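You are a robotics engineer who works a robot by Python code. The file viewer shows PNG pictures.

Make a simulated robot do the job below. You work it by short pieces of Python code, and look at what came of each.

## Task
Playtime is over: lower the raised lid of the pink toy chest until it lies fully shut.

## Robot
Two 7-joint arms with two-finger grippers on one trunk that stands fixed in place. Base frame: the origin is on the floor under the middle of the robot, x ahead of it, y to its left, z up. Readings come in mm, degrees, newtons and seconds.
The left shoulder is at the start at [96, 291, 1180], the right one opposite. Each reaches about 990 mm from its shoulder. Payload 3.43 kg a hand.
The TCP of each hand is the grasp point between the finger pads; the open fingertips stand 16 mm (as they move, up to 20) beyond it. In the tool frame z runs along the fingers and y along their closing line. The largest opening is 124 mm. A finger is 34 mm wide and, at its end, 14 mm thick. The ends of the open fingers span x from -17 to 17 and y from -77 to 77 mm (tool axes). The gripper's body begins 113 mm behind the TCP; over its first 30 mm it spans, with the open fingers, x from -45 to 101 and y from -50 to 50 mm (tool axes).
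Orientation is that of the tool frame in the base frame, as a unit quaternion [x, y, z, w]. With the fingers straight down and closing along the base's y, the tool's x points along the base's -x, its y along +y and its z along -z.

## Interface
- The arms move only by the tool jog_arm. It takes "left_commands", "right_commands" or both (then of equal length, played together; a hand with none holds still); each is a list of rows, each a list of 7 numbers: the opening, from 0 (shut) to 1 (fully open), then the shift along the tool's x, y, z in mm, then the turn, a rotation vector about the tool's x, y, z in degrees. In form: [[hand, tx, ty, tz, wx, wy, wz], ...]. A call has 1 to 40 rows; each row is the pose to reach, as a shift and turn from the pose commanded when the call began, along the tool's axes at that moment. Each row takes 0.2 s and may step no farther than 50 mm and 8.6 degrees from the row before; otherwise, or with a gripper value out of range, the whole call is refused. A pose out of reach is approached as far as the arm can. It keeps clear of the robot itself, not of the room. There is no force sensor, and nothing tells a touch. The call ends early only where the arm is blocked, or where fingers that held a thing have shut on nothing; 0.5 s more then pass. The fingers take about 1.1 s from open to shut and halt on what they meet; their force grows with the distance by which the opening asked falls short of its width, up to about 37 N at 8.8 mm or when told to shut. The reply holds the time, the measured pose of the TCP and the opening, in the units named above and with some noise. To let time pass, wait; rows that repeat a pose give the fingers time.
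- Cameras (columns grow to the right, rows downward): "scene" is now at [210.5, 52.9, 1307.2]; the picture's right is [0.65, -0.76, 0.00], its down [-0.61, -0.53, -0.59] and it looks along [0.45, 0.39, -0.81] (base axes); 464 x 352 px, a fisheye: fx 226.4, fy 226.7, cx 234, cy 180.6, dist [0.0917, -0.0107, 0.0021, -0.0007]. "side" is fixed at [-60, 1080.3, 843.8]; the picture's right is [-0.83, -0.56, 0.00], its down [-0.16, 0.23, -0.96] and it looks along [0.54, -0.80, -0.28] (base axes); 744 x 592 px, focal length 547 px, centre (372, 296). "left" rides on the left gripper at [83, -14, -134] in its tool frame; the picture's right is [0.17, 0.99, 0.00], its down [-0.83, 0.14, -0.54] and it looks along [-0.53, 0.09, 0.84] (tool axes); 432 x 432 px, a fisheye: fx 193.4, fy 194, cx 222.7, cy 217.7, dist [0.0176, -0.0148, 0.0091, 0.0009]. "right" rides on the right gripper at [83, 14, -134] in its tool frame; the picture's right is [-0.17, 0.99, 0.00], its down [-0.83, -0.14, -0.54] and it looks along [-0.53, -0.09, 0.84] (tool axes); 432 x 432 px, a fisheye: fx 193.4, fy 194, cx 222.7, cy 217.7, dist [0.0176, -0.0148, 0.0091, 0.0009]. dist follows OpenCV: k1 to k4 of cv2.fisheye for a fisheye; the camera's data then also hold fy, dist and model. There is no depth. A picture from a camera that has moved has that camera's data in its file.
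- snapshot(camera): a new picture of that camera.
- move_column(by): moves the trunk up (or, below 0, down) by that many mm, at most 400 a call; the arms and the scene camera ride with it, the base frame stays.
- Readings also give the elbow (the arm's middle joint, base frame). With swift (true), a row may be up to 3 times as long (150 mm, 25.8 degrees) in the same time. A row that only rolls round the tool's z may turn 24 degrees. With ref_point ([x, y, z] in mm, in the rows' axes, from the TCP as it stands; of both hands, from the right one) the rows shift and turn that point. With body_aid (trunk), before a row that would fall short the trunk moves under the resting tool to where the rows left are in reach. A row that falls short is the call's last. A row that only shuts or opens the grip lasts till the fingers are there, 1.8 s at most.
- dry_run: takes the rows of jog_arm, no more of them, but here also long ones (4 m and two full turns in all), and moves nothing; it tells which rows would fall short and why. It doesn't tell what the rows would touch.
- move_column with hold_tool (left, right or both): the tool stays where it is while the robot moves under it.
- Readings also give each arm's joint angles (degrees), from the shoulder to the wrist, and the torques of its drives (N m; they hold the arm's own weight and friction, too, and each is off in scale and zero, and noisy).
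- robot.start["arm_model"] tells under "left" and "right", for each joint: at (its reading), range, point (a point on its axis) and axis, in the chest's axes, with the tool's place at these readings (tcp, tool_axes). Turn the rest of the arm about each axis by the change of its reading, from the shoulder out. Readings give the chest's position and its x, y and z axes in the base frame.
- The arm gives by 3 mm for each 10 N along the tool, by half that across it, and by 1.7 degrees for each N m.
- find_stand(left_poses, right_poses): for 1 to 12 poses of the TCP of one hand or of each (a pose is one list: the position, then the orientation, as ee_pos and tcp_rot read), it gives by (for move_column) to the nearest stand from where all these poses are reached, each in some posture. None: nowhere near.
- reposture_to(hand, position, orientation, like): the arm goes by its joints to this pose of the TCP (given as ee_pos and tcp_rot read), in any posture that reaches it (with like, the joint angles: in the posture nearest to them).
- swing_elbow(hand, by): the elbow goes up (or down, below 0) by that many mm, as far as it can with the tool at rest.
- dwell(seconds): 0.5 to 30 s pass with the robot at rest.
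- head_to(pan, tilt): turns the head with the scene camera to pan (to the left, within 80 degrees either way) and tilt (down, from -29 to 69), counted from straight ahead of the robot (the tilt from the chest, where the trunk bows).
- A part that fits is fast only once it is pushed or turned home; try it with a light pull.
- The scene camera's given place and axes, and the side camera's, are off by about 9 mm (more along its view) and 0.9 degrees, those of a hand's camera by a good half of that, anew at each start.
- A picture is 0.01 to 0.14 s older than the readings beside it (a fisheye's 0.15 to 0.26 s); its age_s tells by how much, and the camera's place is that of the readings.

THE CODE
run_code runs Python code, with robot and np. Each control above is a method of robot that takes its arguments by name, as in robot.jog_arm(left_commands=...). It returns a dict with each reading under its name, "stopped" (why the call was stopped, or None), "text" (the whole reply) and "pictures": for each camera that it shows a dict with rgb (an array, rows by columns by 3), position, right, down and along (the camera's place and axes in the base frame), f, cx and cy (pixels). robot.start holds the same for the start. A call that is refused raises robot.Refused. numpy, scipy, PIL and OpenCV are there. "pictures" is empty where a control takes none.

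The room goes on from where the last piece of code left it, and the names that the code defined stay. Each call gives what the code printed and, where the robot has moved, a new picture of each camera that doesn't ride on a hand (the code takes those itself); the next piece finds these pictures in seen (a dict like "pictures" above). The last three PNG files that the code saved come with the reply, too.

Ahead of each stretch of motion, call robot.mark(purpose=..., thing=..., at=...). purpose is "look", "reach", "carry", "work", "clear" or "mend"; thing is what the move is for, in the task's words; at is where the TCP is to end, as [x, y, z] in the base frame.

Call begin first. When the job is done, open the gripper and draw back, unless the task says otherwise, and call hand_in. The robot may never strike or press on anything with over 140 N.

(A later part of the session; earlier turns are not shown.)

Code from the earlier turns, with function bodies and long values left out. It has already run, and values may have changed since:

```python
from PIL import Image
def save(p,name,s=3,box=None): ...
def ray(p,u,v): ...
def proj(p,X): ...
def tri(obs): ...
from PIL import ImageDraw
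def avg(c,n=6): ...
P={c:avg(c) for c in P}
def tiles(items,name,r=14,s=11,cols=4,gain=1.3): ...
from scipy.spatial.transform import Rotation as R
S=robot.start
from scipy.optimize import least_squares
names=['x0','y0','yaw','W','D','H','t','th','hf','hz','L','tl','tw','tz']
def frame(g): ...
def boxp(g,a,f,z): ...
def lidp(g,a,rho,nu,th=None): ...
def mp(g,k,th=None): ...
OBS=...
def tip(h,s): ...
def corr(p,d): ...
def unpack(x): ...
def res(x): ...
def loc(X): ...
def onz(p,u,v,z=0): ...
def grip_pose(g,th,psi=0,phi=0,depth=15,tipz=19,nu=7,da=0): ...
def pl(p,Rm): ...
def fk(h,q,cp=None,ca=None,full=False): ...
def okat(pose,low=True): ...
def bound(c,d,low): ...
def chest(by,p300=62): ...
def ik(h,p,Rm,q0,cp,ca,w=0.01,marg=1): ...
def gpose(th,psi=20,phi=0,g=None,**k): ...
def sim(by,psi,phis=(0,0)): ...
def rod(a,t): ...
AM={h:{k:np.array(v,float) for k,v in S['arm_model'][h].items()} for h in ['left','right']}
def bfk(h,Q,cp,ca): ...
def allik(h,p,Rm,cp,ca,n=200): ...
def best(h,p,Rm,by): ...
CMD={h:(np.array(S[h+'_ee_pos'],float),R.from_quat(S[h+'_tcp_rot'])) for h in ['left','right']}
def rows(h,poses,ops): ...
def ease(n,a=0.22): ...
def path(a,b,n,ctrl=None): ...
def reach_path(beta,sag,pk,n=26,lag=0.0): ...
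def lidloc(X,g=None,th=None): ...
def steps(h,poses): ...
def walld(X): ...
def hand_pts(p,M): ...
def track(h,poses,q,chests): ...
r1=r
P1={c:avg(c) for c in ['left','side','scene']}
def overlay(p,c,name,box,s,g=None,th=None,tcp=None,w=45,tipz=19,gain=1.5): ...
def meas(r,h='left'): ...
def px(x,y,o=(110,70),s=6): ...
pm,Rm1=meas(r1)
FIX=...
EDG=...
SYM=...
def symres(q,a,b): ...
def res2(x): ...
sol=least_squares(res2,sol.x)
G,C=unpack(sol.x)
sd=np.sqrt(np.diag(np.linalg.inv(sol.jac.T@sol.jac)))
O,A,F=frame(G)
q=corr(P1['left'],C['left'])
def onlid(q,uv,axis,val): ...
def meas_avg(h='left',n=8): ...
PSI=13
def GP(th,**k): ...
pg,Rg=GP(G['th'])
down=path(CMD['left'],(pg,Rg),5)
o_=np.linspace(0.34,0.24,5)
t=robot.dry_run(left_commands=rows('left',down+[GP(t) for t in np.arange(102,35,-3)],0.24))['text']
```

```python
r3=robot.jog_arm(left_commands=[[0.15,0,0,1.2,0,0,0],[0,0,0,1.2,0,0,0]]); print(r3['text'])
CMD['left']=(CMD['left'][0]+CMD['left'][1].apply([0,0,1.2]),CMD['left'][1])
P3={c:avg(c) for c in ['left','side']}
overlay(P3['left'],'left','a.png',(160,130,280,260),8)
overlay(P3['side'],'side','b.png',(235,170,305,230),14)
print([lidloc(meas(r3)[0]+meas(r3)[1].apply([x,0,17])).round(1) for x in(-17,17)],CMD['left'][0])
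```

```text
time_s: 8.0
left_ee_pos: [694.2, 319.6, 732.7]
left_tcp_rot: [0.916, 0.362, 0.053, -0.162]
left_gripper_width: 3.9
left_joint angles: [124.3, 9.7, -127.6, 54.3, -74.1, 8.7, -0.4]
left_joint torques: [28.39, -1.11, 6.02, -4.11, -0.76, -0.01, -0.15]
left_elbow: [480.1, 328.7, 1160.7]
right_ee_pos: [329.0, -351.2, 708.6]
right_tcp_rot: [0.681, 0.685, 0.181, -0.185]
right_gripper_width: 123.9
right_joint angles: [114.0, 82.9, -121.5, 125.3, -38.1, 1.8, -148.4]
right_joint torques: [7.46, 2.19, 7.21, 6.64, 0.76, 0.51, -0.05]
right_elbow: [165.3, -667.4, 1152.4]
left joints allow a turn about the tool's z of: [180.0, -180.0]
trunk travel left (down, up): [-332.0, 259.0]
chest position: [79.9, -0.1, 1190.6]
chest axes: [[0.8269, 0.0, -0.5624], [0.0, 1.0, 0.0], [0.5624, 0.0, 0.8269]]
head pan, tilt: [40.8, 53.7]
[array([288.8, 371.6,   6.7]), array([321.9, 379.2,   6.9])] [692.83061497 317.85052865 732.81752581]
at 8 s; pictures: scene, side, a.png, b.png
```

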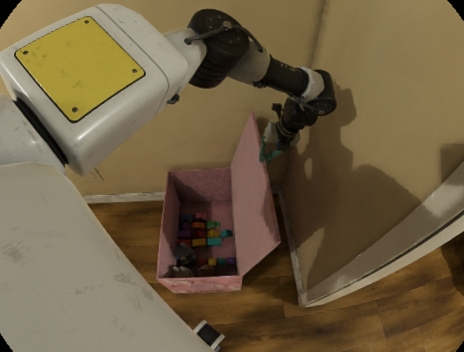

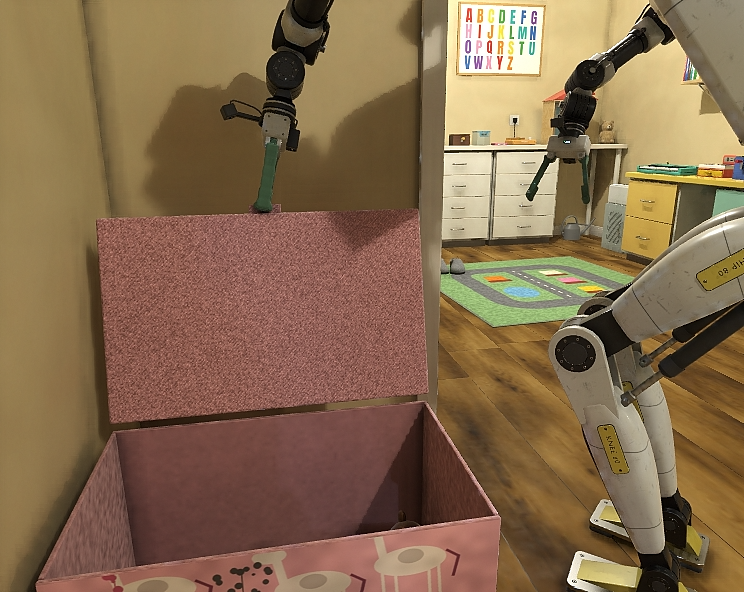

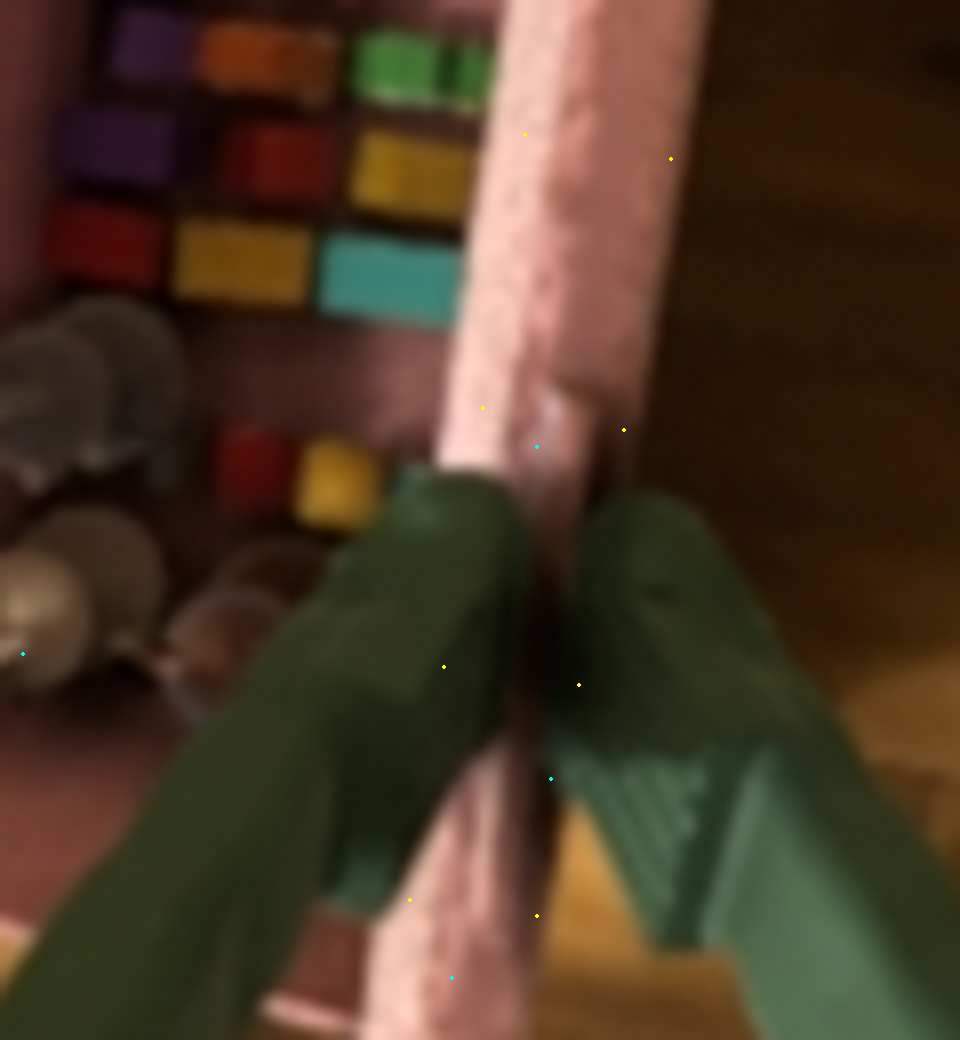

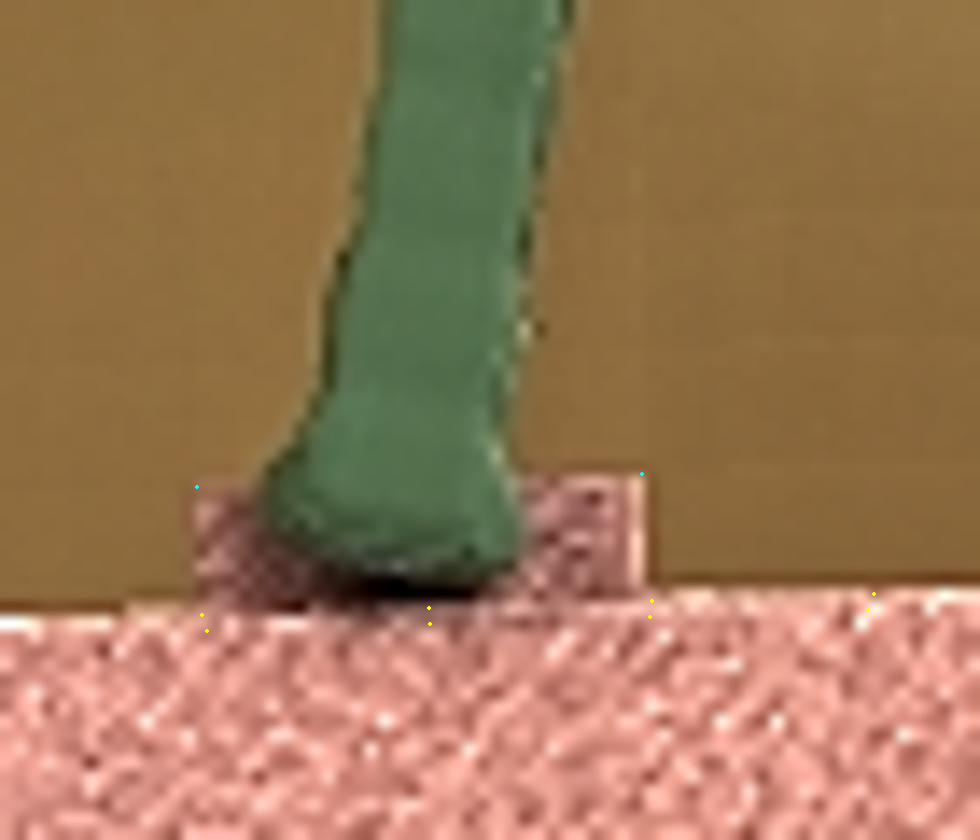

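```python
HG=boxp(G,G['W']/2,G['hf']-0.3,G['H']+G['hz'])
GR=CMD['left']; TH0=G['th']
def arcpose(th,gr=None,th0=None):
    gr=GR if gr is None else gr; th0=TH0 if th0 is None else th0
    Q=R.from_rotvec(A*np.radians(th-th0)); return HG+Q.apply(gr[0]-HG),Q*gr[1]
print(arcpose(33)[0],GP(33)[0])
sw=[arcpose(TH0+(33-TH0)*s) for s in ease(26,0.18)]
t=robot.dry_run(left_commands=rows('left',sw,0))['text']; print(t)
if t.startswith('every'):
    robot.mark(purpose='work',thing='lid of the pink toy chest',at=[float(v) for v in arcpose(0)[0]])
    r4=robot.jog_arm(left_commands=rows('left',sw,0)); print(r4['text'],sw[-1][0],sw[-1][1].as_quat()); CMD['left']=sw[-1]
    P4={c:avg(c) for c in ['left','side']}
    overlay(P4['left'],'left','a.png',(160,130,280,260),8,th=33)
    u,v=proj(corr(P4['side'],C['side']),sw[-1][0]).astype(int)
    overlay(P4['side'],'side','b.png',(u-60,v-50,u+60,v+50),8,th=33)
```

```text
[389.49024105 620.60361181 556.24564755] [388.45873431 621.25173625 557.16779192]
every row is in reach
time_s: 13.5
left_ee_pos: [390.5, 621.5, 555.7]
left_tcp_rot: [0.787, 0.383, 0.272, 0.4]
left_gripper_width: 3.9
left_joint angles: [49.4, 61.8, -112.4, 45.8, 66.6, 23.9, -2.6]
left_joint torques: [5.45, 21.06, 2.66, -2.3, 2.3, 0.03, -0.29]
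left_elbow: [136.9, 614.4, 976.9]
right_ee_pos: [330.4, -350.3, 708.5]
right_tcp_rot: [0.681, 0.685, 0.181, -0.185]
right_gripper_width: 123.9
right_joint angles: [113.8, 82.8, -121.6, 125.2, -37.9, 1.7, -148.4]
right_joint torques: [7.16, 1.93, 7.49, 6.74, 0.73, 0.5, -0.04]
right_elbow: [167.7, -667.7, 1149.9]
left joints allow a turn about the tool's z of: [180.0, -300.0]
trunk travel left (down, up): [-332.0, 259.0]
chest position: [79.4, 0.2, 1192.4]
chest axes: [[0.8273, -0.0001, -0.5618], [0.0, 1.0, -0.0002], [0.5618, 0.0002, 0.8273]]
head pan, tilt: [40.8, 53.7] [389.49024105 620.60361181 556.24564755] [0.78584484 0.38443187 0.27353278 0.39979974]
at 14 s; pictures: scene, side, a.png, b.png
```

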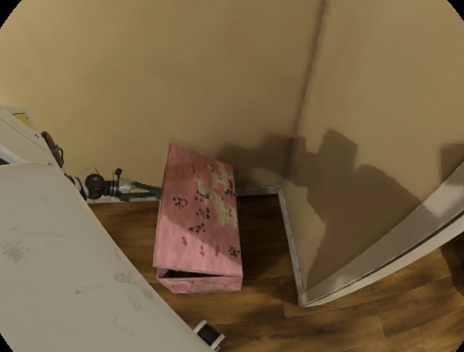

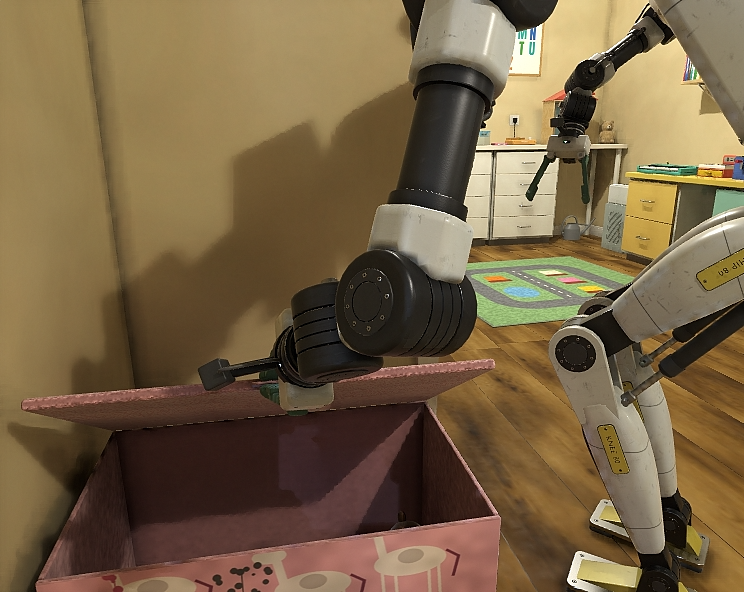

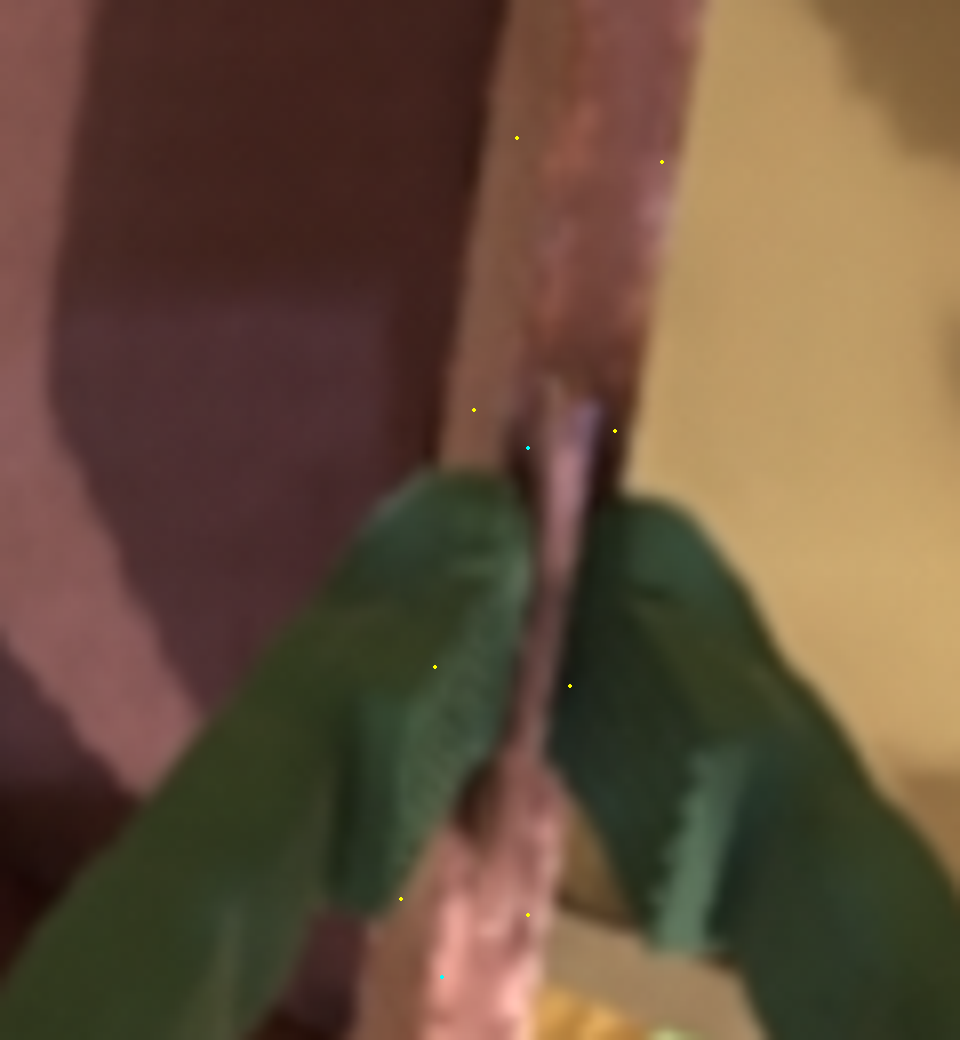

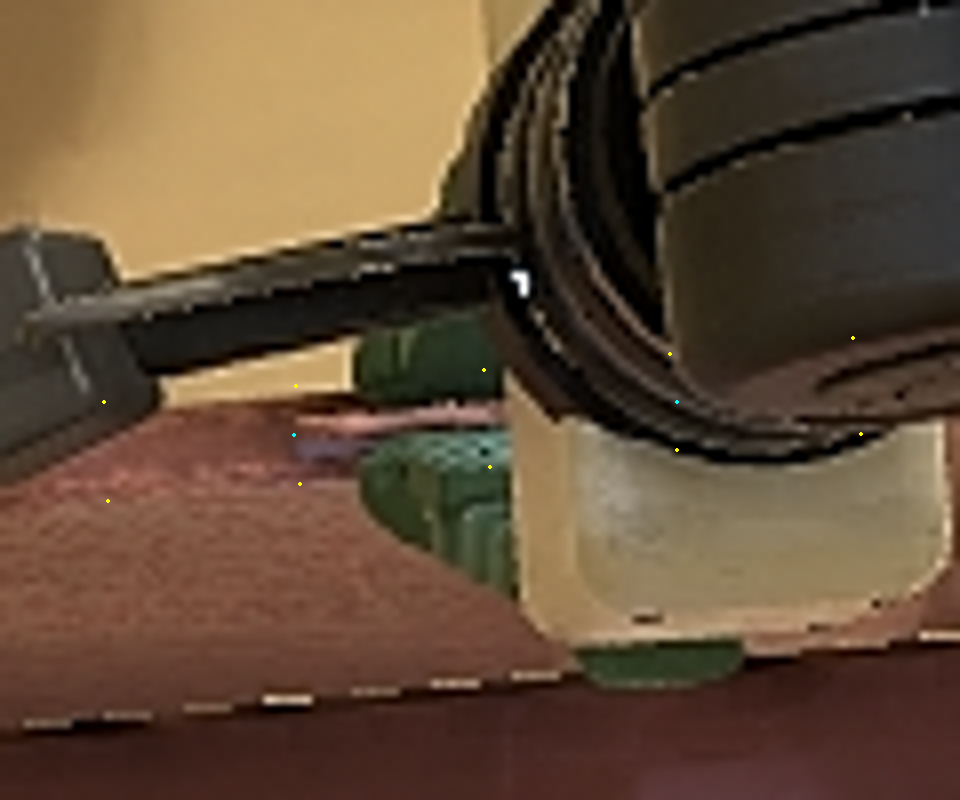

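```python
qL=np.array(r4['left_joint angles'])
rest=[arcpose(t) for t in np.linspace(33,0,12)[1:]]
for by in [-325]:
    bs=np.linspace(0,by,14)[1:]
    o=track('left',[CMD['left']]*13+rest,qL,[chest(b) for b in bs]+[chest(by)]*11)
    for q,e,pt in o: print(q.round(),round(e,1),pt[[3,4]].round().tolist())
print(robot.dry_run(left_commands=rows('left',rest,0))['text'])
try: print(robot.dry_run(left_commands=rows('left',rest,0),body_aid='trunk')['text'])
except Exception as e: print(e)
# check of my tracker against the real swing
o=track('left',sw,np.array(r3['left_joint angles']),[chest(0)]*len(sw)); print(o[-1][0].round())
for by in (0,-325):
    Q,PT=allik('left',*CMD['left'],*chest(by),n=600); k=np.abs(Q[:,5])<100; Q=Q[k];PT=PT[k]; o=np.argsort(Q[:,4]); print(by)
    for i in o[np.linspace(0,len(o)-1,14).astype(int)]: print('   ',Q[i].round().astype(int).tolist(),PT[i,3].round().astype(int).tolist())
```

```text
[  56.   68. -117.   57.   66.   22.   -7.] 0.0 [[148.0, 636.0, 986.0], [139.0, 728.0, 725.0]]
[  62.   73. -119.   65.   64.   22.  -11.] 0.0 [[151.0, 650.0, 993.0], [140.0, 728.0, 727.0]]
[  67.   78. -120.   72.   61.   23.  -15.] 0.0 [[150.0, 661.0, 997.0], [141.0, 726.0, 729.0]]
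[  72.   83. -120.   79.   58.   24.  -18.] 0.0 [[146.0, 669.0, 1001.0], [142.0, 724.0, 730.0]]
[  75.   87. -119.   84.   55.   26.  -21.] 0.0 [[139.0, 674.0, 1004.0], [142.0, 722.0, 731.0]]
[  78.   92. -117.   89.   52.   27.  -24.] 0.0 [[131.0, 676.0, 1005.0], [143.0, 720.0, 732.0]]
[  80.   96. -115.   94.   50.   28.  -25.] 0.0 [[124.0, 677.0, 1006.0], [144.0, 718.0, 733.0]]
[  81.  101. -113.   98.   48.   29.  -26.] 0.0 [[119.0, 675.0, 1006.0], [144.0, 717.0, 734.0]]
[  82.  105. -110.  101.   47.   30.  -27.] 0.0 [[116.0, 671.0, 1006.0], [145.0, 715.0, 734.0]]
[  82.  109. -108.  104.   46.   31.  -27.] 0.0 [[115.0, 665.0, 1005.0], [145.0, 714.0, 734.0]]
[  82.  112. -107.  107.   47.   32.  -26.] 0.0 [[116.0, 659.0, 1003.0], [145.0, 712.0, 733.0]]
[  83.  116. -105.  109.   47.   34.  -25.] 0.0 [[118.0, 650.0, 1001.0], [145.0, 711.0, 733.0]]
[  84.  120. -104.  111.   49.   35.  -24.] 0.0 [[121.0, 641.0, 999.0], [144.0, 709.0, 732.0]]
[  88.  115. -110.  106.   54.   37.  -22.] 0.0 [[119.0, 652.0, 968.0], [130.0, 719.0, 700.0]]
[  92.  110. -118.  100.   60.   39.  -19.] 0.0 [[120.0, 662.0, 934.0], [117.0, 730.0, 666.0]]
[  98.  104. -127.   93.   70.   39.  -14.] 0.0 [[128.0, 670.0, 896.0], [104.0, 740.0, 629.0]]
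[ 104.   96. -141.   84.   83.   36.   -6.] 5.3 [[149.0, 676.0, 850.0], [91.0, 756.0, 591.0]]
[  80.   86. -134.   70.   83.   24.    3.] 168.2 [[177.0, 673.0, 792.0], [62.0, 784.0, 566.0]]
[  50.   80. -104.   58.   83.   22.   10.] 220.8 [[152.0, 664.0, 752.0], [38.0, 800.0, 540.0]]
[ 30.  70. -63.  49.  83.  38.  17.] 159.0 [[109.0, 643.0, 707.0], [43.0, 782.0, 477.0]]
[ 25.  57. -23.  47.  83.  70.  18.] 19.6 [[66.0, 604.0, 654.0], [81.0, 744.0, 416.0]]
[32. 47. -7. 39. 75. 90. 18.] 0.0 [[68.0, 568.0, 604.0], [101.0, 726.0, 380.0]]
[ 37.  43.  -1.  33.  62. 100.   8.] 0.0 [[84.0, 551.0, 580.0], [110.0, 718.0, 361.0]]
[ 44.  41.   0.  24.  48. 107.  -5.] 0.0 [[113.0, 541.0, 562.0], [120.0, 714.0, 346.0]]
left hand would fall short: row 3, 4, 5, 6, 7, 8, 9, 10, 11 (row 3: the arm is stretched; short by 7.0 mm and 1.0 degrees; the last pose is in reach with the trunk moved by -300.0 mm; with body_aid the robot looks for a place from which the rows are in reach)
left hand would fall short: row 3, 4, 5, 6, 7, 8, 9, 10, 11 (row 3: the arm is stretched; short by 7.0 mm and 1.0 degrees; the last pose is in reach with the trunk moved by -300.0 mm; with body_aid the robot looks for a place from which the rows are in reach)
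[  52.   60. -121.   44.   71.   19.    1.]
0
    [28, 35, 51, 33, -83, -3, -128] [86, 534, 880]
    [21, 39, 31, 44, -71, 19, -114] [56, 548, 894]
    [13, 45, 15, 53, -52, 33, -97] [31, 569, 920]
    [9, 52, -1, 60, -29, 40, -78] [22, 593, 950]
    [9, 58, -17, 63, -6, 43, -61] [32, 612, 975]
    [10, 60, -25, 63, 4, 43, -53] [41, 618, 983]
    [13, 62, -35, 62, 14, 42, -46] [52, 623, 988]
    [18, 64, -46, 61, 24, 41, -38] [65, 627, 992]
    [27, 65, -65, 58, 38, 38, -28] [87, 629, 993]
    [37, 65, -85, 54, 51, 34, -17] [109, 627, 989]
    [46, 63, -104, 49, 62, 27, -8] [129, 621, 982]
    [54, 59, -128, 42, 74, 15, 4] [153, 608, 967]
    [57, 57, -137, 38, 78, 9, 9] [161, 602, 961]
    [57, 56, -142, 37, 80, 5, 11] [164, 599, 957]
-325
    [14, 37, 79, 107, -83, 25, -64] [-32, 550, 658]
    [11, 38, 78, 108, -79, 26, -63] [-41, 553, 673]
    [-4, 40, 74, 110, -60, 32, -59] [-68, 564, 740]
    [167, 138, -108, 111, -49, 35, -56] [-74, 571, 782]
    [-25, 44, 71, 112, -34, 38, -51] [-70, 582, 834]
    [142, 133, -111, 113, -16, 39, -45] [-52, 594, 888]
    [127, 129, -111, 113, 3, 40, -39] [-16, 609, 938]
    [-64, 54, 69, 113, 15, 39, -35] [16, 619, 964]
    [-65, 54, 69, 113, 17, 39, -34] [20, 620, 967]
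    [93, 121, -107, 112, 40, 37, -27] [91, 636, 995]
    [68, 118, -99, 110, 62, 32, -20] [169, 647, 997]
    [46, 116, -90, 108, 77, 27, -17] [228, 650, 982]
    [36, 116, -86, 107, 83, 25, -15] [251, 650, 972]
    [36, 116, -86, 107, 83, 25, -15] [251, 650, 972]
at 14 s; pictures: scene, side
```

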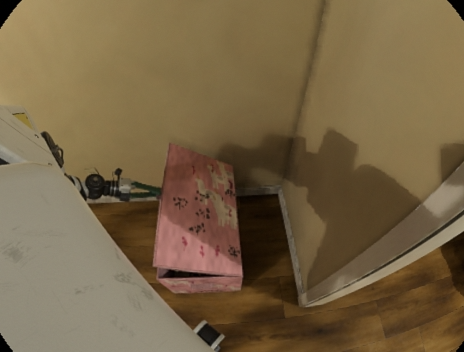

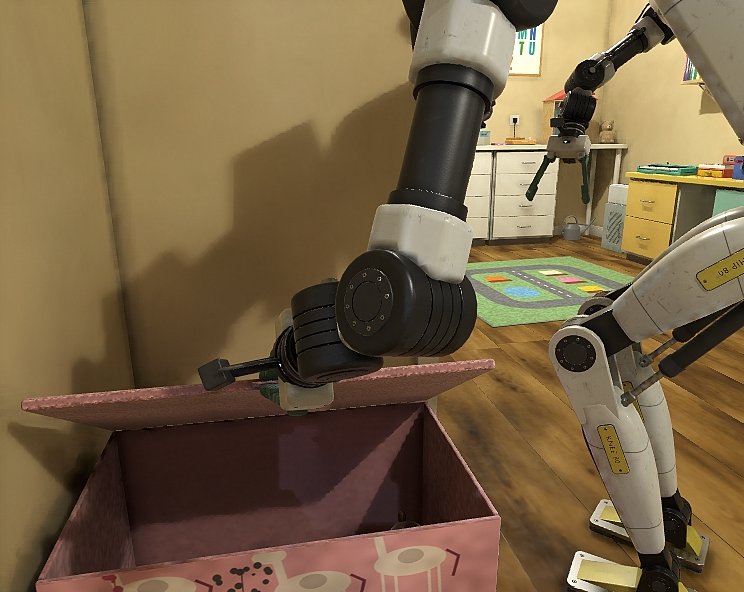

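```python
def simrest(q,plan,show=True):
    ps=[];cs=[];th=33;b=0
    for kind,v in plan:
        if kind=='b':
            for x in np.linspace(b,v,int(abs(v-b)/10)+2)[1:]: ps.append(arcpose(th));cs.append(chest(x))
            b=v
        else:
            for x in np.linspace(th,v,int(abs(v-th))+1)[1:]: ps.append(arcpose(x));cs.append(chest(b))
            th=v
    o=track('left',ps,q,cs); Qs=np.array([x[0] for x in o])
    print(np.round(q),plan,'err',round(max(x[1] for x in o),1),'maxstep',np.abs(np.diff(Qs,axis=0)).max().round(1),'maxJ2',Qs[:,1].max().round())
    if show:
        for q,e,pt in o[5::6]+o[-1:]: print('   ',q.round(),round(e,1),pt[3].round())
for q in [[37,65,-85,54,51,34,-17],[32,65,-75,56,45,36,-22],[27,65,-65,58,38,38,-28],[22,65,-55,60,31,40,-33],[18,64,-46,61,24,41,-38],[9,58,-17,63,-6,43,-61]]:
    simrest(q,[('b',-320),('t',0)],show=q[2] in(-65,-55))
simrest(qL,[('b',-120),('t',19),('b',-320),('t',0)])
simrest(qL,[('b',-170),('t',14),('b',-320),('t',0)])
```

```text
[ 37  65 -85  54  51  34 -17] [('b', -320), ('t', 0)] err 153.3 maxstep 19.7 maxJ2 116.0
[ 32  65 -75  56  45  36 -22] [('b', -320), ('t', 0)] err 152.1 maxstep 19.6 maxJ2 116.0
[ 27  65 -65  58  38  38 -28] [('b', -320), ('t', 0)] err 151.1 maxstep 19.5 maxJ2 116.0
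    [ 25.  76. -64.  73.  42.  32. -27.] 0.0 [  96.  658. 1001.]
    [ 23.  86. -63.  84.  50.  28. -24.] 0.0 [ 120.  673. 1004.]
    [ 21.  96. -65.  92.  60.  24. -21.] 0.0 [ 160.  677. 1003.]
    [ 22. 105. -70.  99.  72.  22. -18.] 0.0 [206. 671. 993.]
    [ 35. 112. -83. 105.  77.  24. -17.] 0.0 [229. 659. 984.]
    [ 54. 110. -95. 103.  76.  30. -16.] 0.0 [198. 663. 955.]
    [  69.  100. -109.   90.   82.   33.  -10.] 0.0 [168. 675. 886.]
    [  65.   86. -115.   70.   83.   26.    3.] 142.6 [169. 672. 795.]
    [ 14.  66. -27.  59.  81.  57.   7.] 0.0 [ 72. 637. 721.]
    [27. 49. -8. 45. 65. 85.  5.] 0.0 [ 55. 578. 628.]
    [ 42.  41.  -2.  26.  42. 104. -11.] 0.0 [106. 545. 572.]
    [ 42.  41.  -2.  26.  42. 104. -11.] 0.0 [106. 545. 572.]
[ 22  65 -55  60  31  40 -33] [('b', -320), ('t', 0)] err 150.4 maxstep 19.5 maxJ2 116.0
    [ 18.  75. -52.  74.  37.  34. -30.] 0.0 [  85.  657. 1000.]
    [ 12.  86. -51.  84.  48.  29. -25.] 0.0 [ 116.  673. 1005.]
    [  9.  97. -54.  92.  63.  23. -20.] 0.0 [ 169.  676. 1002.]
    [ 13. 106. -65.  98.  75.  20. -17.] 0.0 [221. 669. 988.]
    [ 32. 112. -81. 105.  79.  23. -17.] 0.0 [237. 659. 980.]
    [ 52. 110. -94. 103.  76.  29. -15.] 0.0 [201. 663. 955.]
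    [  69.  100. -109.   90.   82.   33.   -9.] 0.0 [169. 675. 886.]
    [  64.   86. -115.   70.   83.   26.    3.] 141.9 [169. 672. 795.]
    [ 14.  66. -27.  59.  81.  57.   7.] 0.0 [ 72. 637. 721.]
    [27. 49. -8. 45. 65. 85.  5.] 0.0 [ 55. 578. 628.]
    [ 42.  41.  -2.  26.  42. 104. -11.] 0.0 [106. 545. 572.]
    [ 42.  41.  -2.  26.  42. 104. -11.] 0.0 [106. 545. 572.]
[ 18  64 -46  61  24  41 -38] [('b', -320), ('t', 0)] err 149.8 maxstep 19.4 maxJ2 116.0
[  9  58 -17  63  -6  43 -61] [('b', -320), ('t', 0)] err 0.0 maxstep 4.4 maxJ2 67.0
[  49.   62. -112.   46.   67.   24.   -3.] [('b', -120), ('t', 19), ('b', -320), ('t', 0)] err 61.6 maxstep 15.3 maxJ2 87.0
    [  63.   74. -118.   67.   63.   23.  -13.] 0.0 [150. 653. 994.]
    [  72.   85. -118.   81.   57.   25.  -20.] 0.0 [ 142.  671. 1003.]
    [  61.   75. -116.   64.   75.   25.   -6.] 0.0 [149. 655. 931.]
    [ 36.  54. -73.  27.  82.  48.  12.] 0.0 [ 99. 585. 808.]
    [ 32.  53. -52.  30.  75.  62.   7.] 0.0 [ 87. 581. 778.]
    [ 25.  69. -56.  55.  75.  46.  -1.] 0.0 [ 90. 640. 815.]
    [ 12.  78. -45.  69.  79.  41.  -3.] 0.0 [109. 663. 825.]
    [-15.  87. -26.  76.  83.  33.  -1.] 61.6 [153. 674. 818.]
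    [  3.  66. -12.  67.  69.  59.  -3.] 0.0 [ 55. 640. 747.]
    [21. 52. -8. 51. 60. 79. -1.] 0.0 [ 43. 592. 654.]
    [ 38.  43.  -2.  32.  44.  99. -10.] 0.0 [ 87. 552. 584.]
    [ 41.  42.  -2.  28.  40. 102. -14.] 0.0 [100. 548. 576.]
[  49.   62. -112.   46.   67.   24.   -3.] [('b', -170), ('t', 14), ('b', -320), ('t', 0)] err 15.2 maxstep 12.0 maxJ2 95.0
    [  63.   74. -118.   67.   63.   23.  -13.] 0.0 [150. 654. 994.]
    [  72.   85. -118.   82.   56.   25.  -20.] 0.0 [ 141.  672. 1003.]
    [  77.   95. -113.   93.   51.   28.  -25.] 0.0 [ 127.  677. 1006.]
    [  69.   82. -119.   73.   75.   26.   -9.] 0.0 [153. 668. 924.]
    [ 40.  67. -85.  46.  83.  35.   6.] 12.0 [115. 632. 826.]
    [ 34.  46. -30.  25.  61.  82.  -2.] 0.0 [ 90. 557. 731.]
    [ 30.  52. -34.  36.  73.  72.   8.] 0.0 [ 74. 584. 720.]
    [ 17.  65. -31.  57.  74.  58.   2.] 0.0 [ 67. 631. 749.]
    [  5.  67. -17.  66.  73.  57.  -0.] 0.0 [ 63. 642. 744.]
    [ 23.  52. -10.  50.  64.  80.   2.] 0.0 [ 47. 590. 650.]
    [ 39.  42.  -2.  31.  45. 101.  -8.] 0.0 [ 90. 550. 581.]
    [ 42.  42.  -2.  27.  41. 103. -12.] 0.0 [103. 546. 574.]
at 14 s; pictures: none, as the robot has not moved
```

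```python
def simplan(q,plan):
    ps=[];cs=[];th=33;b=0
    for kind,v in plan:
        if kind=='b':
            for x in np.linspace(b,v,int(abs(v-b)/12)+2)[1:]: ps.append(arcpose(th));cs.append(chest(x))
            b=v
        else:
            for x in np.linspace(th,v,int(abs(v-th)*1.5)+1)[1:]: ps.append(arcpose(x));cs.append(chest(b))
            th=v
    o=track('left',ps,q,cs); Qs=np.array([x[0] for x in o])
    print([v for k,v in plan],'err',round(max(x[1] for x in o),1),'step',np.abs(np.diff(Qs,axis=0)).max().round(1),'J2max',Qs[:,1].max().round(),'J4min',Qs[:,3].min().round(),'J5max',Qs[:,4].max().round(),Qs[-1].round())
for b1,t1s in [(-100,(21,20,19)),(-120,(19,18,17)),(-140,(17,16,15)),(-160,(15,14,13))]:
    for t1 in t1s: simplan(qL,[('b',b1),('t',t1),('b',-315),('t',0)])
```

```text
[-100, 21, -315, 0] err 84.8 step 9.8 J2max 92.0 J4min 23.0 J5max 83.0 [ 42.  42.  -3.  25.  38. 104. -15.]
[-100, 20, -315, 0] err 79.2 step 10.3 J2max 90.0 J4min 21.0 J5max 83.0 [ 42.  42.  -3.  25.  38. 103. -16.]
[-100, 19, -315, 0] err 55.5 step 9.8 J2max 86.0 J4min 19.0 J5max 83.0 [ 42.  42.  -3.  26.  37. 103. -16.]
[-120, 19, -315, 0] err 54.5 step 9.5 J2max 86.0 J4min 23.0 J5max 83.0 [ 42.  42.  -3.  26.  37. 103. -16.]
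[-120, 18, -315, 0] err 25.4 step 9.8 J2max 86.0 J4min 21.0 J5max 83.0 [ 42.  42.  -3.  26.  38. 103. -16.]
[-120, 17, -315, 0] err 3.9 step 9.5 J2max 86.0 J4min 18.0 J5max 83.0 [ 42.  42.  -3.  25.  38. 104. -16.]
[-140, 17, -315, 0] err 5.0 step 9.0 J2max 90.0 J4min 23.0 J5max 83.0 [ 42.  42.  -3.  25.  38. 104. -16.]
[-140, 16, -315, 0] err 0.0 step 9.2 J2max 90.0 J4min 20.0 J5max 82.0 [ 42.  42.  -3.  25.  38. 104. -15.]
[-140, 15, -315, 0] err 0.0 step 9.0 J2max 90.0 J4min 17.0 J5max 82.0 [ 42.  42.  -3.  25.  38. 104. -15.]
[-160, 15, -315, 0] err 3.5 step 8.0 J2max 94.0 J4min 23.0 J5max 83.0 [ 42.  42.  -3.  25.  38. 104. -15.]
[-160, 14, -315, 0] err 4.0 step 8.1 J2max 94.0 J4min 20.0 J5max 83.0 [ 43.  42.  -3.  25.  38. 104. -15.]
[-160, 13, -315, 0] err 3.5 step 8.2 J2max 94.0 J4min 16.0 J5max 83.0 [ 43.  42.  -3.  25.  39. 104. -15.]
at 14 s; pictures: none, as the robot has not moved
```

```python
def track(h,poses,q,chests,marg=3):
    rg=AM[h]['range']; lo,hi=rg[:,0]+marg,rg[:,1]-marg; out=[]; q=np.array(q,float)
    for (p,Rm),(cp,ca) in zip(poses,chests):
        M0=Rm.as_matrix()
        for it in range(8):
            pp,M,PT,AX=bfk(h,q[None],cp,ca)
            e=np.r_[(p-pp[0])/300,R.from_matrix(M0@M[0].T).as_rotvec()]
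            if np.linalg.norm(e)<1e-4: break
            J=np.c_[np.cross(AX[0],pp[0]-PT[0])/300,AX[0]].T; free=np.ones(7)
            for k in range(3):
                Jf=J*free; dq=np.degrees(Jf.T@np.linalg.solve(Jf@Jf.T+1e-3*np.eye(6),e))
                bad=((q>=hi-1e-6)&(dq>0))|((q<=lo+1e-6)&(dq<0))
                if not bad.any(): break
                free[bad]=0
            q=np.clip(q+dq,lo,hi)
        out.append((q.copy(),np.linalg.norm(e)*300,PT[0]))
    return out
for b in (-290,-320): simplan(qL,[('b',b),('t',0)])
for b1,t1s in [(-60,(24,23)),(-100,(21,20)),(-120,(19,18)),(-140,(17,16)),(-160,(15,14)),(-200,(11,))]:
    for t1 in t1s: simplan(qL,[('b',b1),('t',t1),('b',-315),('t',0)])
```

```text
[-290, 0] err 1274.0 step 162.0 J2max 114.0 J4min 52.0 J5max 81.0 [ -63.  -20. -144.  141.   81. -112.   34.]
[-320, 0] err 154.2 step 8.7 J2max 119.0 J4min 52.0 J5max 81.0 [ 102.   84. -144.   80.   81.   24.   -6.]
[-60, 24, -315, 0] err 520.4 step 288.0 J2max 125.0 J4min 5.0 J5max 81.0 [-63. 125. 144.   5.  81. 112.  64.]
[-60, 23, -315, 0] err 0.7 step 53.6 J2max 88.0 J4min 20.0 J5max 81.0 [ 40.  43.  -4.  28.  34. 101. -20.]
[-100, 21, -315, 0] err 0.0 step 21.6 J2max 85.0 J4min 23.0 J5max 81.0 [ 41.  42.  -4.  27.  36. 102. -18.]
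[-100, 20, -315, 0] err 0.0 step 16.2 J2max 83.0 J4min 21.0 J5max 81.0 [ 41.  42.  -4.  27.  36. 102. -18.]
[-120, 19, -315, 0] err 0.0 step 12.4 J2max 86.0 J4min 23.0 J5max 81.0 [ 42.  42.  -3.  26.  37. 103. -17.]
[-120, 18, -315, 0] err 0.0 step 10.5 J2max 86.0 J4min 21.0 J5max 81.0 [ 43.  42.  -3.  24.  39. 104. -15.]
[-140, 17, -315, 0] err 0.0 step 8.9 J2max 90.0 J4min 23.0 J5max 81.0 [ 44.  41.  -3.  23.  40. 105. -13.]
[-140, 16, -315, 0] err 0.0 step 9.3 J2max 90.0 J4min 20.0 J5max 81.0 [ 44.  41.  -3.  22.  41. 106. -12.]
[-160, 15, -315, 0] err 0.0 step 8.2 J2max 94.0 J4min 21.0 J5max 81.0 [ 45.  41.  -2.  21.  41. 107. -12.]
[-160, 14, -315, 0] err 0.0 step 8.1 J2max 94.0 J4min 19.0 J5max 81.0 [ 45.  41.  -2.  21.  42. 107. -11.]
[-200, 11, -315, 0] err 0.0 step 10.8 J2max 100.0 J4min 20.0 J5max 81.0 [ 46.  41.  -2.  20.  42. 108. -11.]
at 14 s; pictures: none, as the robot has not moved
```

```python
robot.mark(purpose='work',thing='lid of the pink toy chest',at=[float(v) for v in arcpose(0)[0]])
r5=robot.move_column(by=-140,hold_tool='left'); print(r5['text'],CMD['left'][0])
P5={c:avg(c,3) for c in ['left']}
overlay(P5['left'],'left','a.png',(160,130,280,260),8,th=33)
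ths=np.arange(32,9,-1.)
print(robot.dry_run(left_commands=rows('left',[arcpose(t) for t in ths],0))['text'])
```

```text
time_s: 16.1
left_ee_pos: [390.4, 621.3, 555.7]
left_tcp_rot: [0.785, 0.385, 0.276, 0.398]
left_gripper_width: 3.9
left_joint angles: [71.3, 89.8, -117.8, 87.2, 52.8, 25.9, -22.7]
left_joint torques: [2.52, 19.08, 4.12, -0.15, 2.34, 0.79, -0.1]
left_elbow: [128.4, 676.3, 1005.5]
right_ee_pos: [329.4, -349.4, 569.8]
right_tcp_rot: [0.681, 0.685, 0.181, -0.185]
right_gripper_width: 123.9
right_joint angles: [66.9, 86.9, -67.7, 129.0, -41.2, -1.0, -151.0]
right_joint torques: [5.58, 10.82, 6.65, 7.05, 0.73, 0.58, -0.11]
right_elbow: [162.1, -671.1, 998.5]
trunk travel left (down, up): [-192.0, 399.0]
chest position: [113.4, 0.1, 1051.6]
chest axes: [[0.7555, -0.0001, -0.6552], [0.0, 1.0, -0.0001], [0.6552, 0.0001, 0.7555]]
head pan, tilt: [40.8, 53.7] [389.49024105 620.60361181 556.24564755]
left hand would fall short: row 21, 22, 23 (row 21: the arm is stretched; short by 6.0 mm and 1.0 degrees; the last pose is in reach with the trunk moved by -100.0 mm; with body_aid the robot looks for a place from which the rows are in reach)
at 16 s; pictures: scene, side, a.png
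```

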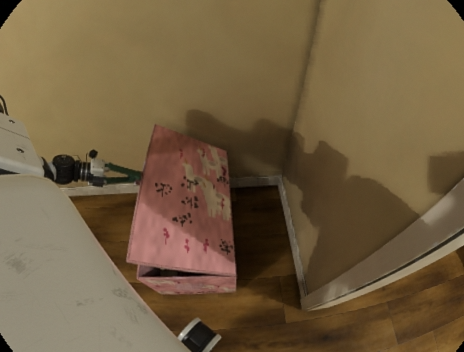

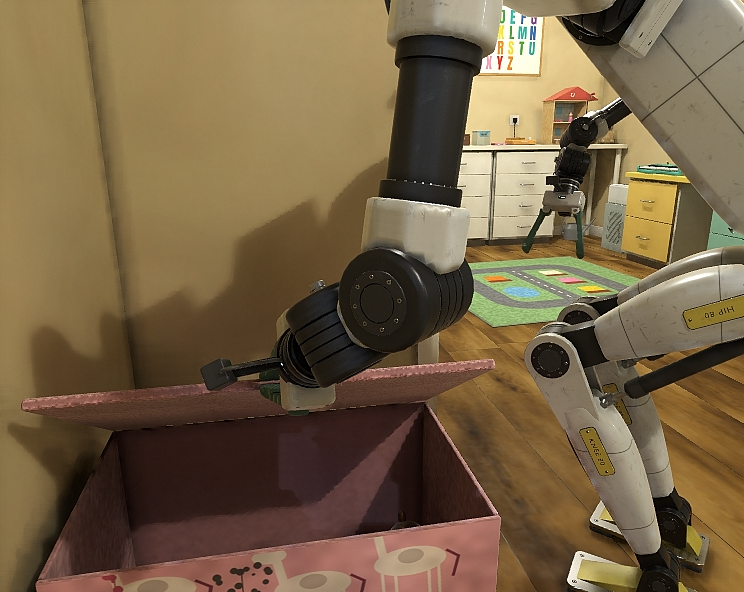

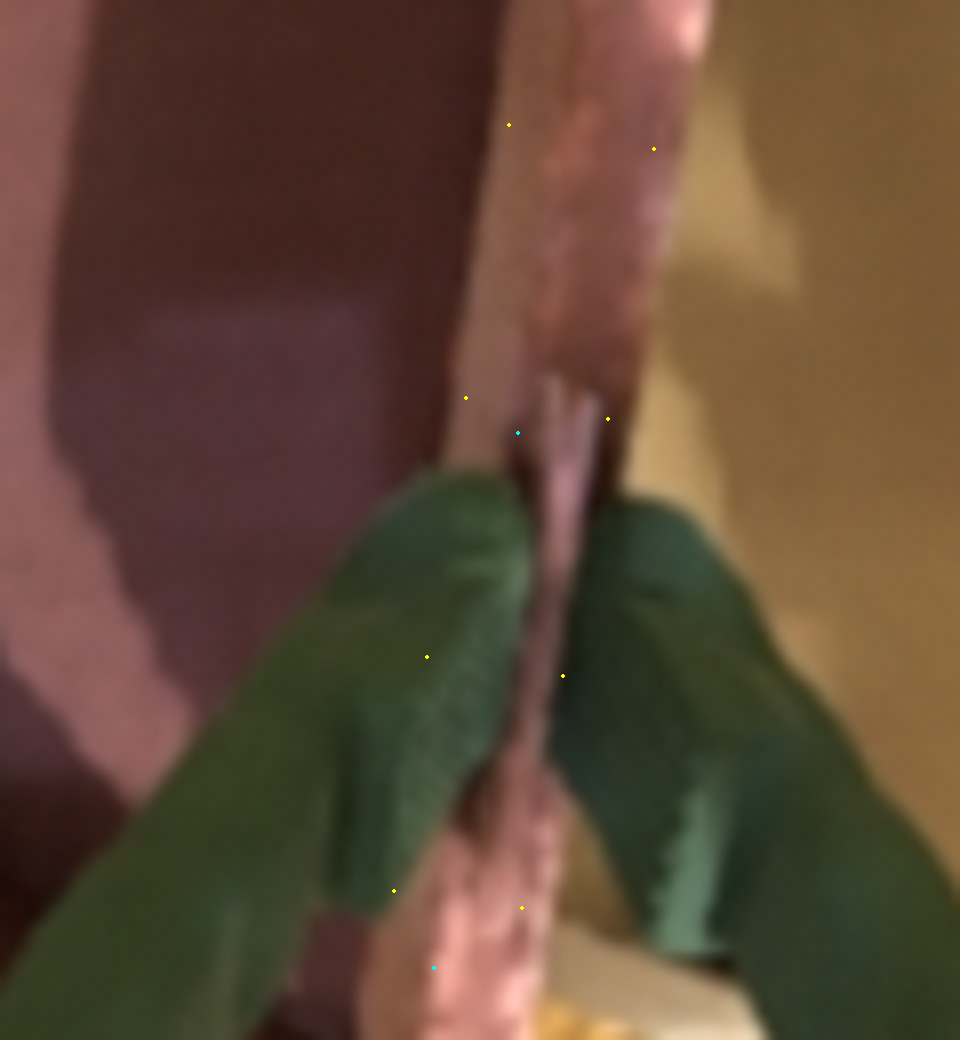

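```python
sw=[arcpose(t) for t in [32.2,30.5,28.3,26.1,24,22.2,20.7,19.4,18.3,17.3,16.5,15.9,15.5]]
t=robot.dry_run(left_commands=rows('left',sw,0))['text']; print(t)
if t.startswith('every'):
    r6=robot.jog_arm(left_commands=rows('left',sw,0)); print(r6['text'],sw[-1][0],sw[-1][1].as_quat()); CMD['left']=sw[-1]
    P6={c:avg(c,3) for c in ['left']}
    overlay(P6['left'],'left','a.png',(160,130,280,260),8,th=15.5)
    for by in (-300,-320):
        bs=np.linspace(-140,by,16)[1:]; rest=[arcpose(t) for t in np.linspace(15.5,0,16)[1:]]
        o=track('left',[CMD['left']]*15+rest,r6['left_joint angles'],[chest(b,49) for b in bs]+[chest(by,49)]*15)
        for q,e,pt in o[2::3]: print(q.round(),round(e,1),pt[3].round())
```

```text
every row is in reach
time_s: 19.2
left_ee_pos: [357.4, 654.1, 447.3]
left_tcp_rot: [0.706, 0.363, 0.311, 0.522]
left_gripper_width: 3.9
left_joint angles: [30.9, 43.8, -30.4, 18.1, 46.7, 86.6, -14.9]
left_joint torques: [3.32, 18.97, 3.19, 0.26, 1.53, 0.53, -0.18]
left_elbow: [108.4, 542.0, 746.4]
right_ee_pos: [330.7, -349.4, 569.3]
right_tcp_rot: [0.681, 0.685, 0.181, -0.185]
right_gripper_width: 123.9
right_joint angles: [67.0, 87.0, -67.7, 129.1, -41.2, -1.0, -150.9]
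right_joint torques: [5.08, 11.12, 7.15, 7.34, 0.72, 0.5, -0.1]
right_elbow: [164.8, -671.5, 998.1]
left joints allow a turn about the tool's z of: [160.0, -270.0]
trunk travel left (down, up): [-192.0, 399.0]
chest position: [112.5, 1.5, 1051.5]
chest axes: [[0.7551, -0.0001, -0.6557], [-0.0001, 1.0, -0.0002], [0.6557, 0.0002, 0.7551]]
head pan, tilt: [40.8, 53.7] [356.51466369 653.51534586 445.71006998] [0.70428331 0.36630528 0.31365021 0.52098849]
[ 25.  47. -33.  27.  64.  79.   0.] 0.0 [ 87. 562. 736.]
[ 22.  53. -41.  34.  77.  67.  10.] 0.0 [ 80. 587. 735.]
[ 17.  62. -48.  46.  81.  55.   8.] 0.0 [ 81. 620. 754.]
[  9.  69. -45.  57.  81.  50.   4.] 0.0 [ 86. 641. 768.]
[ -3.  73. -34.  65.  81.  48.   2.] 0.0 [ 91. 654. 776.]
[  5.  64. -31.  55.  80.  59.   7.] 0.0 [ 69. 629. 723.]
[ 13.  53. -19.  44.  76.  76.  12.] 0.0 [ 61. 592. 663.]
[20. 46. -8. 36. 64. 91.  6.] 0.0 [ 71. 563. 623.]
[ 27.  42.  -4.  27.  51. 101.  -4.] 0.0 [ 99. 547. 597.]
[ 37.  41.  -8.  12.  28. 110. -25.] 0.0 [146. 541. 583.]
[ 25.  48. -33.  28.  66.  78.   2.] 0.0 [ 85. 565. 735.]
[ 22.  55. -44.  36.  80.  64.  12.] 0.0 [ 81. 593. 736.]
[ 14.  65. -48.  51.  81.  52.   7.] 0.0 [ 83. 629. 761.]
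[  4.  71. -40.  61.  81.  48.   3.] 0.0 [ 89. 649. 772.]
[-13.  75. -24.  69.  81.  47.   1.] 0.0 [ 94. 659. 779.]
[ -3.  66. -23.  61.  77.  58.   4.] 0.0 [ 67. 638. 731.]
[  7.  57. -18.  52.  75.  71.   8.] 0.0 [ 54. 608. 676.]
[15. 49. -9. 43. 67. 86.  7.] 0.0 [ 58. 576. 627.]
[22. 44. -3. 35. 56. 97.  0.] 0.0 [ 78. 555. 594.]
[ 31.  41.  -2.  23.  42. 106. -11.] 0.0 [115. 543. 570.]
at 19 s; pictures: scene, side, a.png
```

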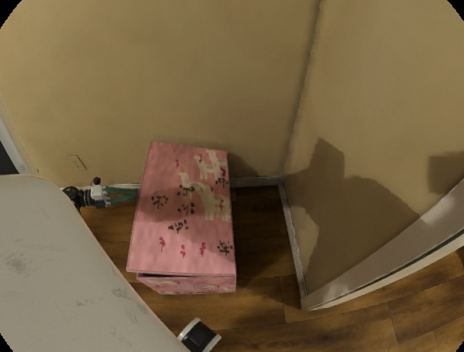

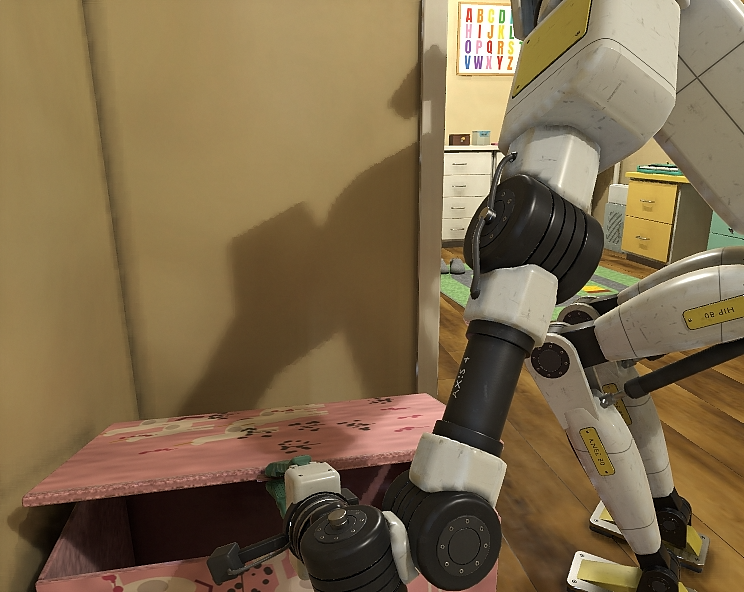

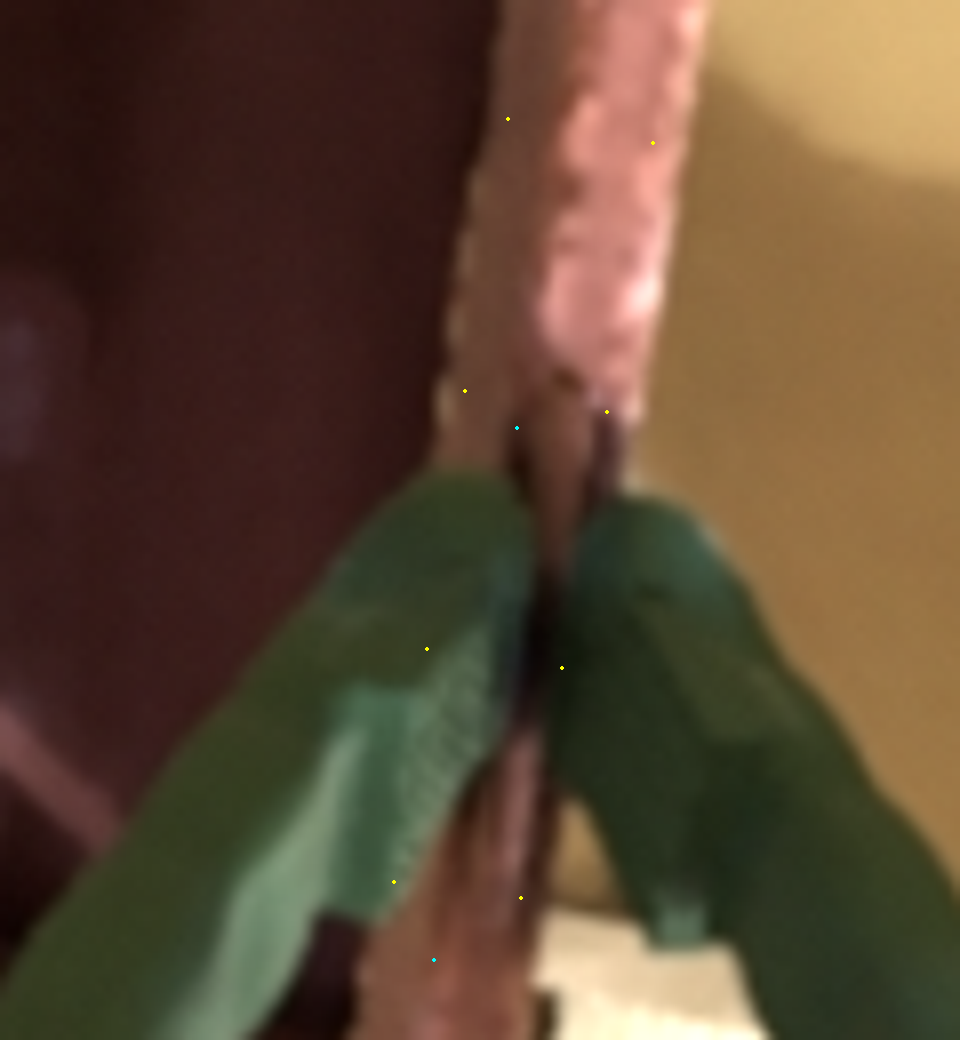

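```python
r7=robot.move_column(by=-183,hold_tool='left'); print(r7['text'],CMD['left'][0])
P7={c:avg(c,4) for c in ['left']}
def overlay2(p,name,box,s,th):
    overlay(p,'left',name,box,s,th=th); im=Image.open(name); d=ImageDraw.Draw(im); q=corr(p,C['left'])
    for a in np.linspace(0,G['W'],21):
        u,v=(proj(q,boxp(G,a,G['D'],G['H']))+.5-box[:2])*s; d.ellipse((u-2,v-2,u+2,v+2),fill='lime')
    im.save(name)
overlay2(P7['left'],'a.png',(60,30,300,330),4,15.5)
ths=np.arange(15,-4,-1.)
print(robot.dry_run(left_commands=rows('left',[arcpose(t) for t in ths],0))['text'])
```

```text
time_s: 22.7
left_ee_pos: [357.0, 654.1, 445.9]
left_tcp_rot: [0.703, 0.369, 0.317, 0.518]
left_gripper_width: 3.9
left_joint angles: [-10.8, 76.4, -32.1, 68.5, 83.9, 43.8, 1.9]
left_joint torques: [-1.13, 14.16, 3.97, -0.6, 2.65, 1.03, -0.16]
left_elbow: [100.5, 658.5, 778.2]
right_ee_pos: [330.0, -348.6, 386.4]
right_tcp_rot: [0.681, 0.685, 0.182, -0.186]
right_gripper_width: 123.9
right_joint angles: [37.3, 92.4, -42.4, 133.5, -30.8, -4.1, -155.1]
right_joint torques: [3.86, 12.48, 6.09, 7.75, 0.51, 0.4, -0.11]
right_elbow: [200.7, -673.2, 846.0]
trunk travel left (down, up): [-9.0, 582.0]
chest position: [166.7, 0.1, 873.0]
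chest axes: [[0.6737, -0.0002, -0.739], [0.0, 1.0, -0.0002], [0.739, 0.0001, 0.6737]]
head pan, tilt: [40.8, 53.7] [356.51466369 653.51534586 445.71006998]
every row is in reach
at 23 s; pictures: scene, side, a.png
```

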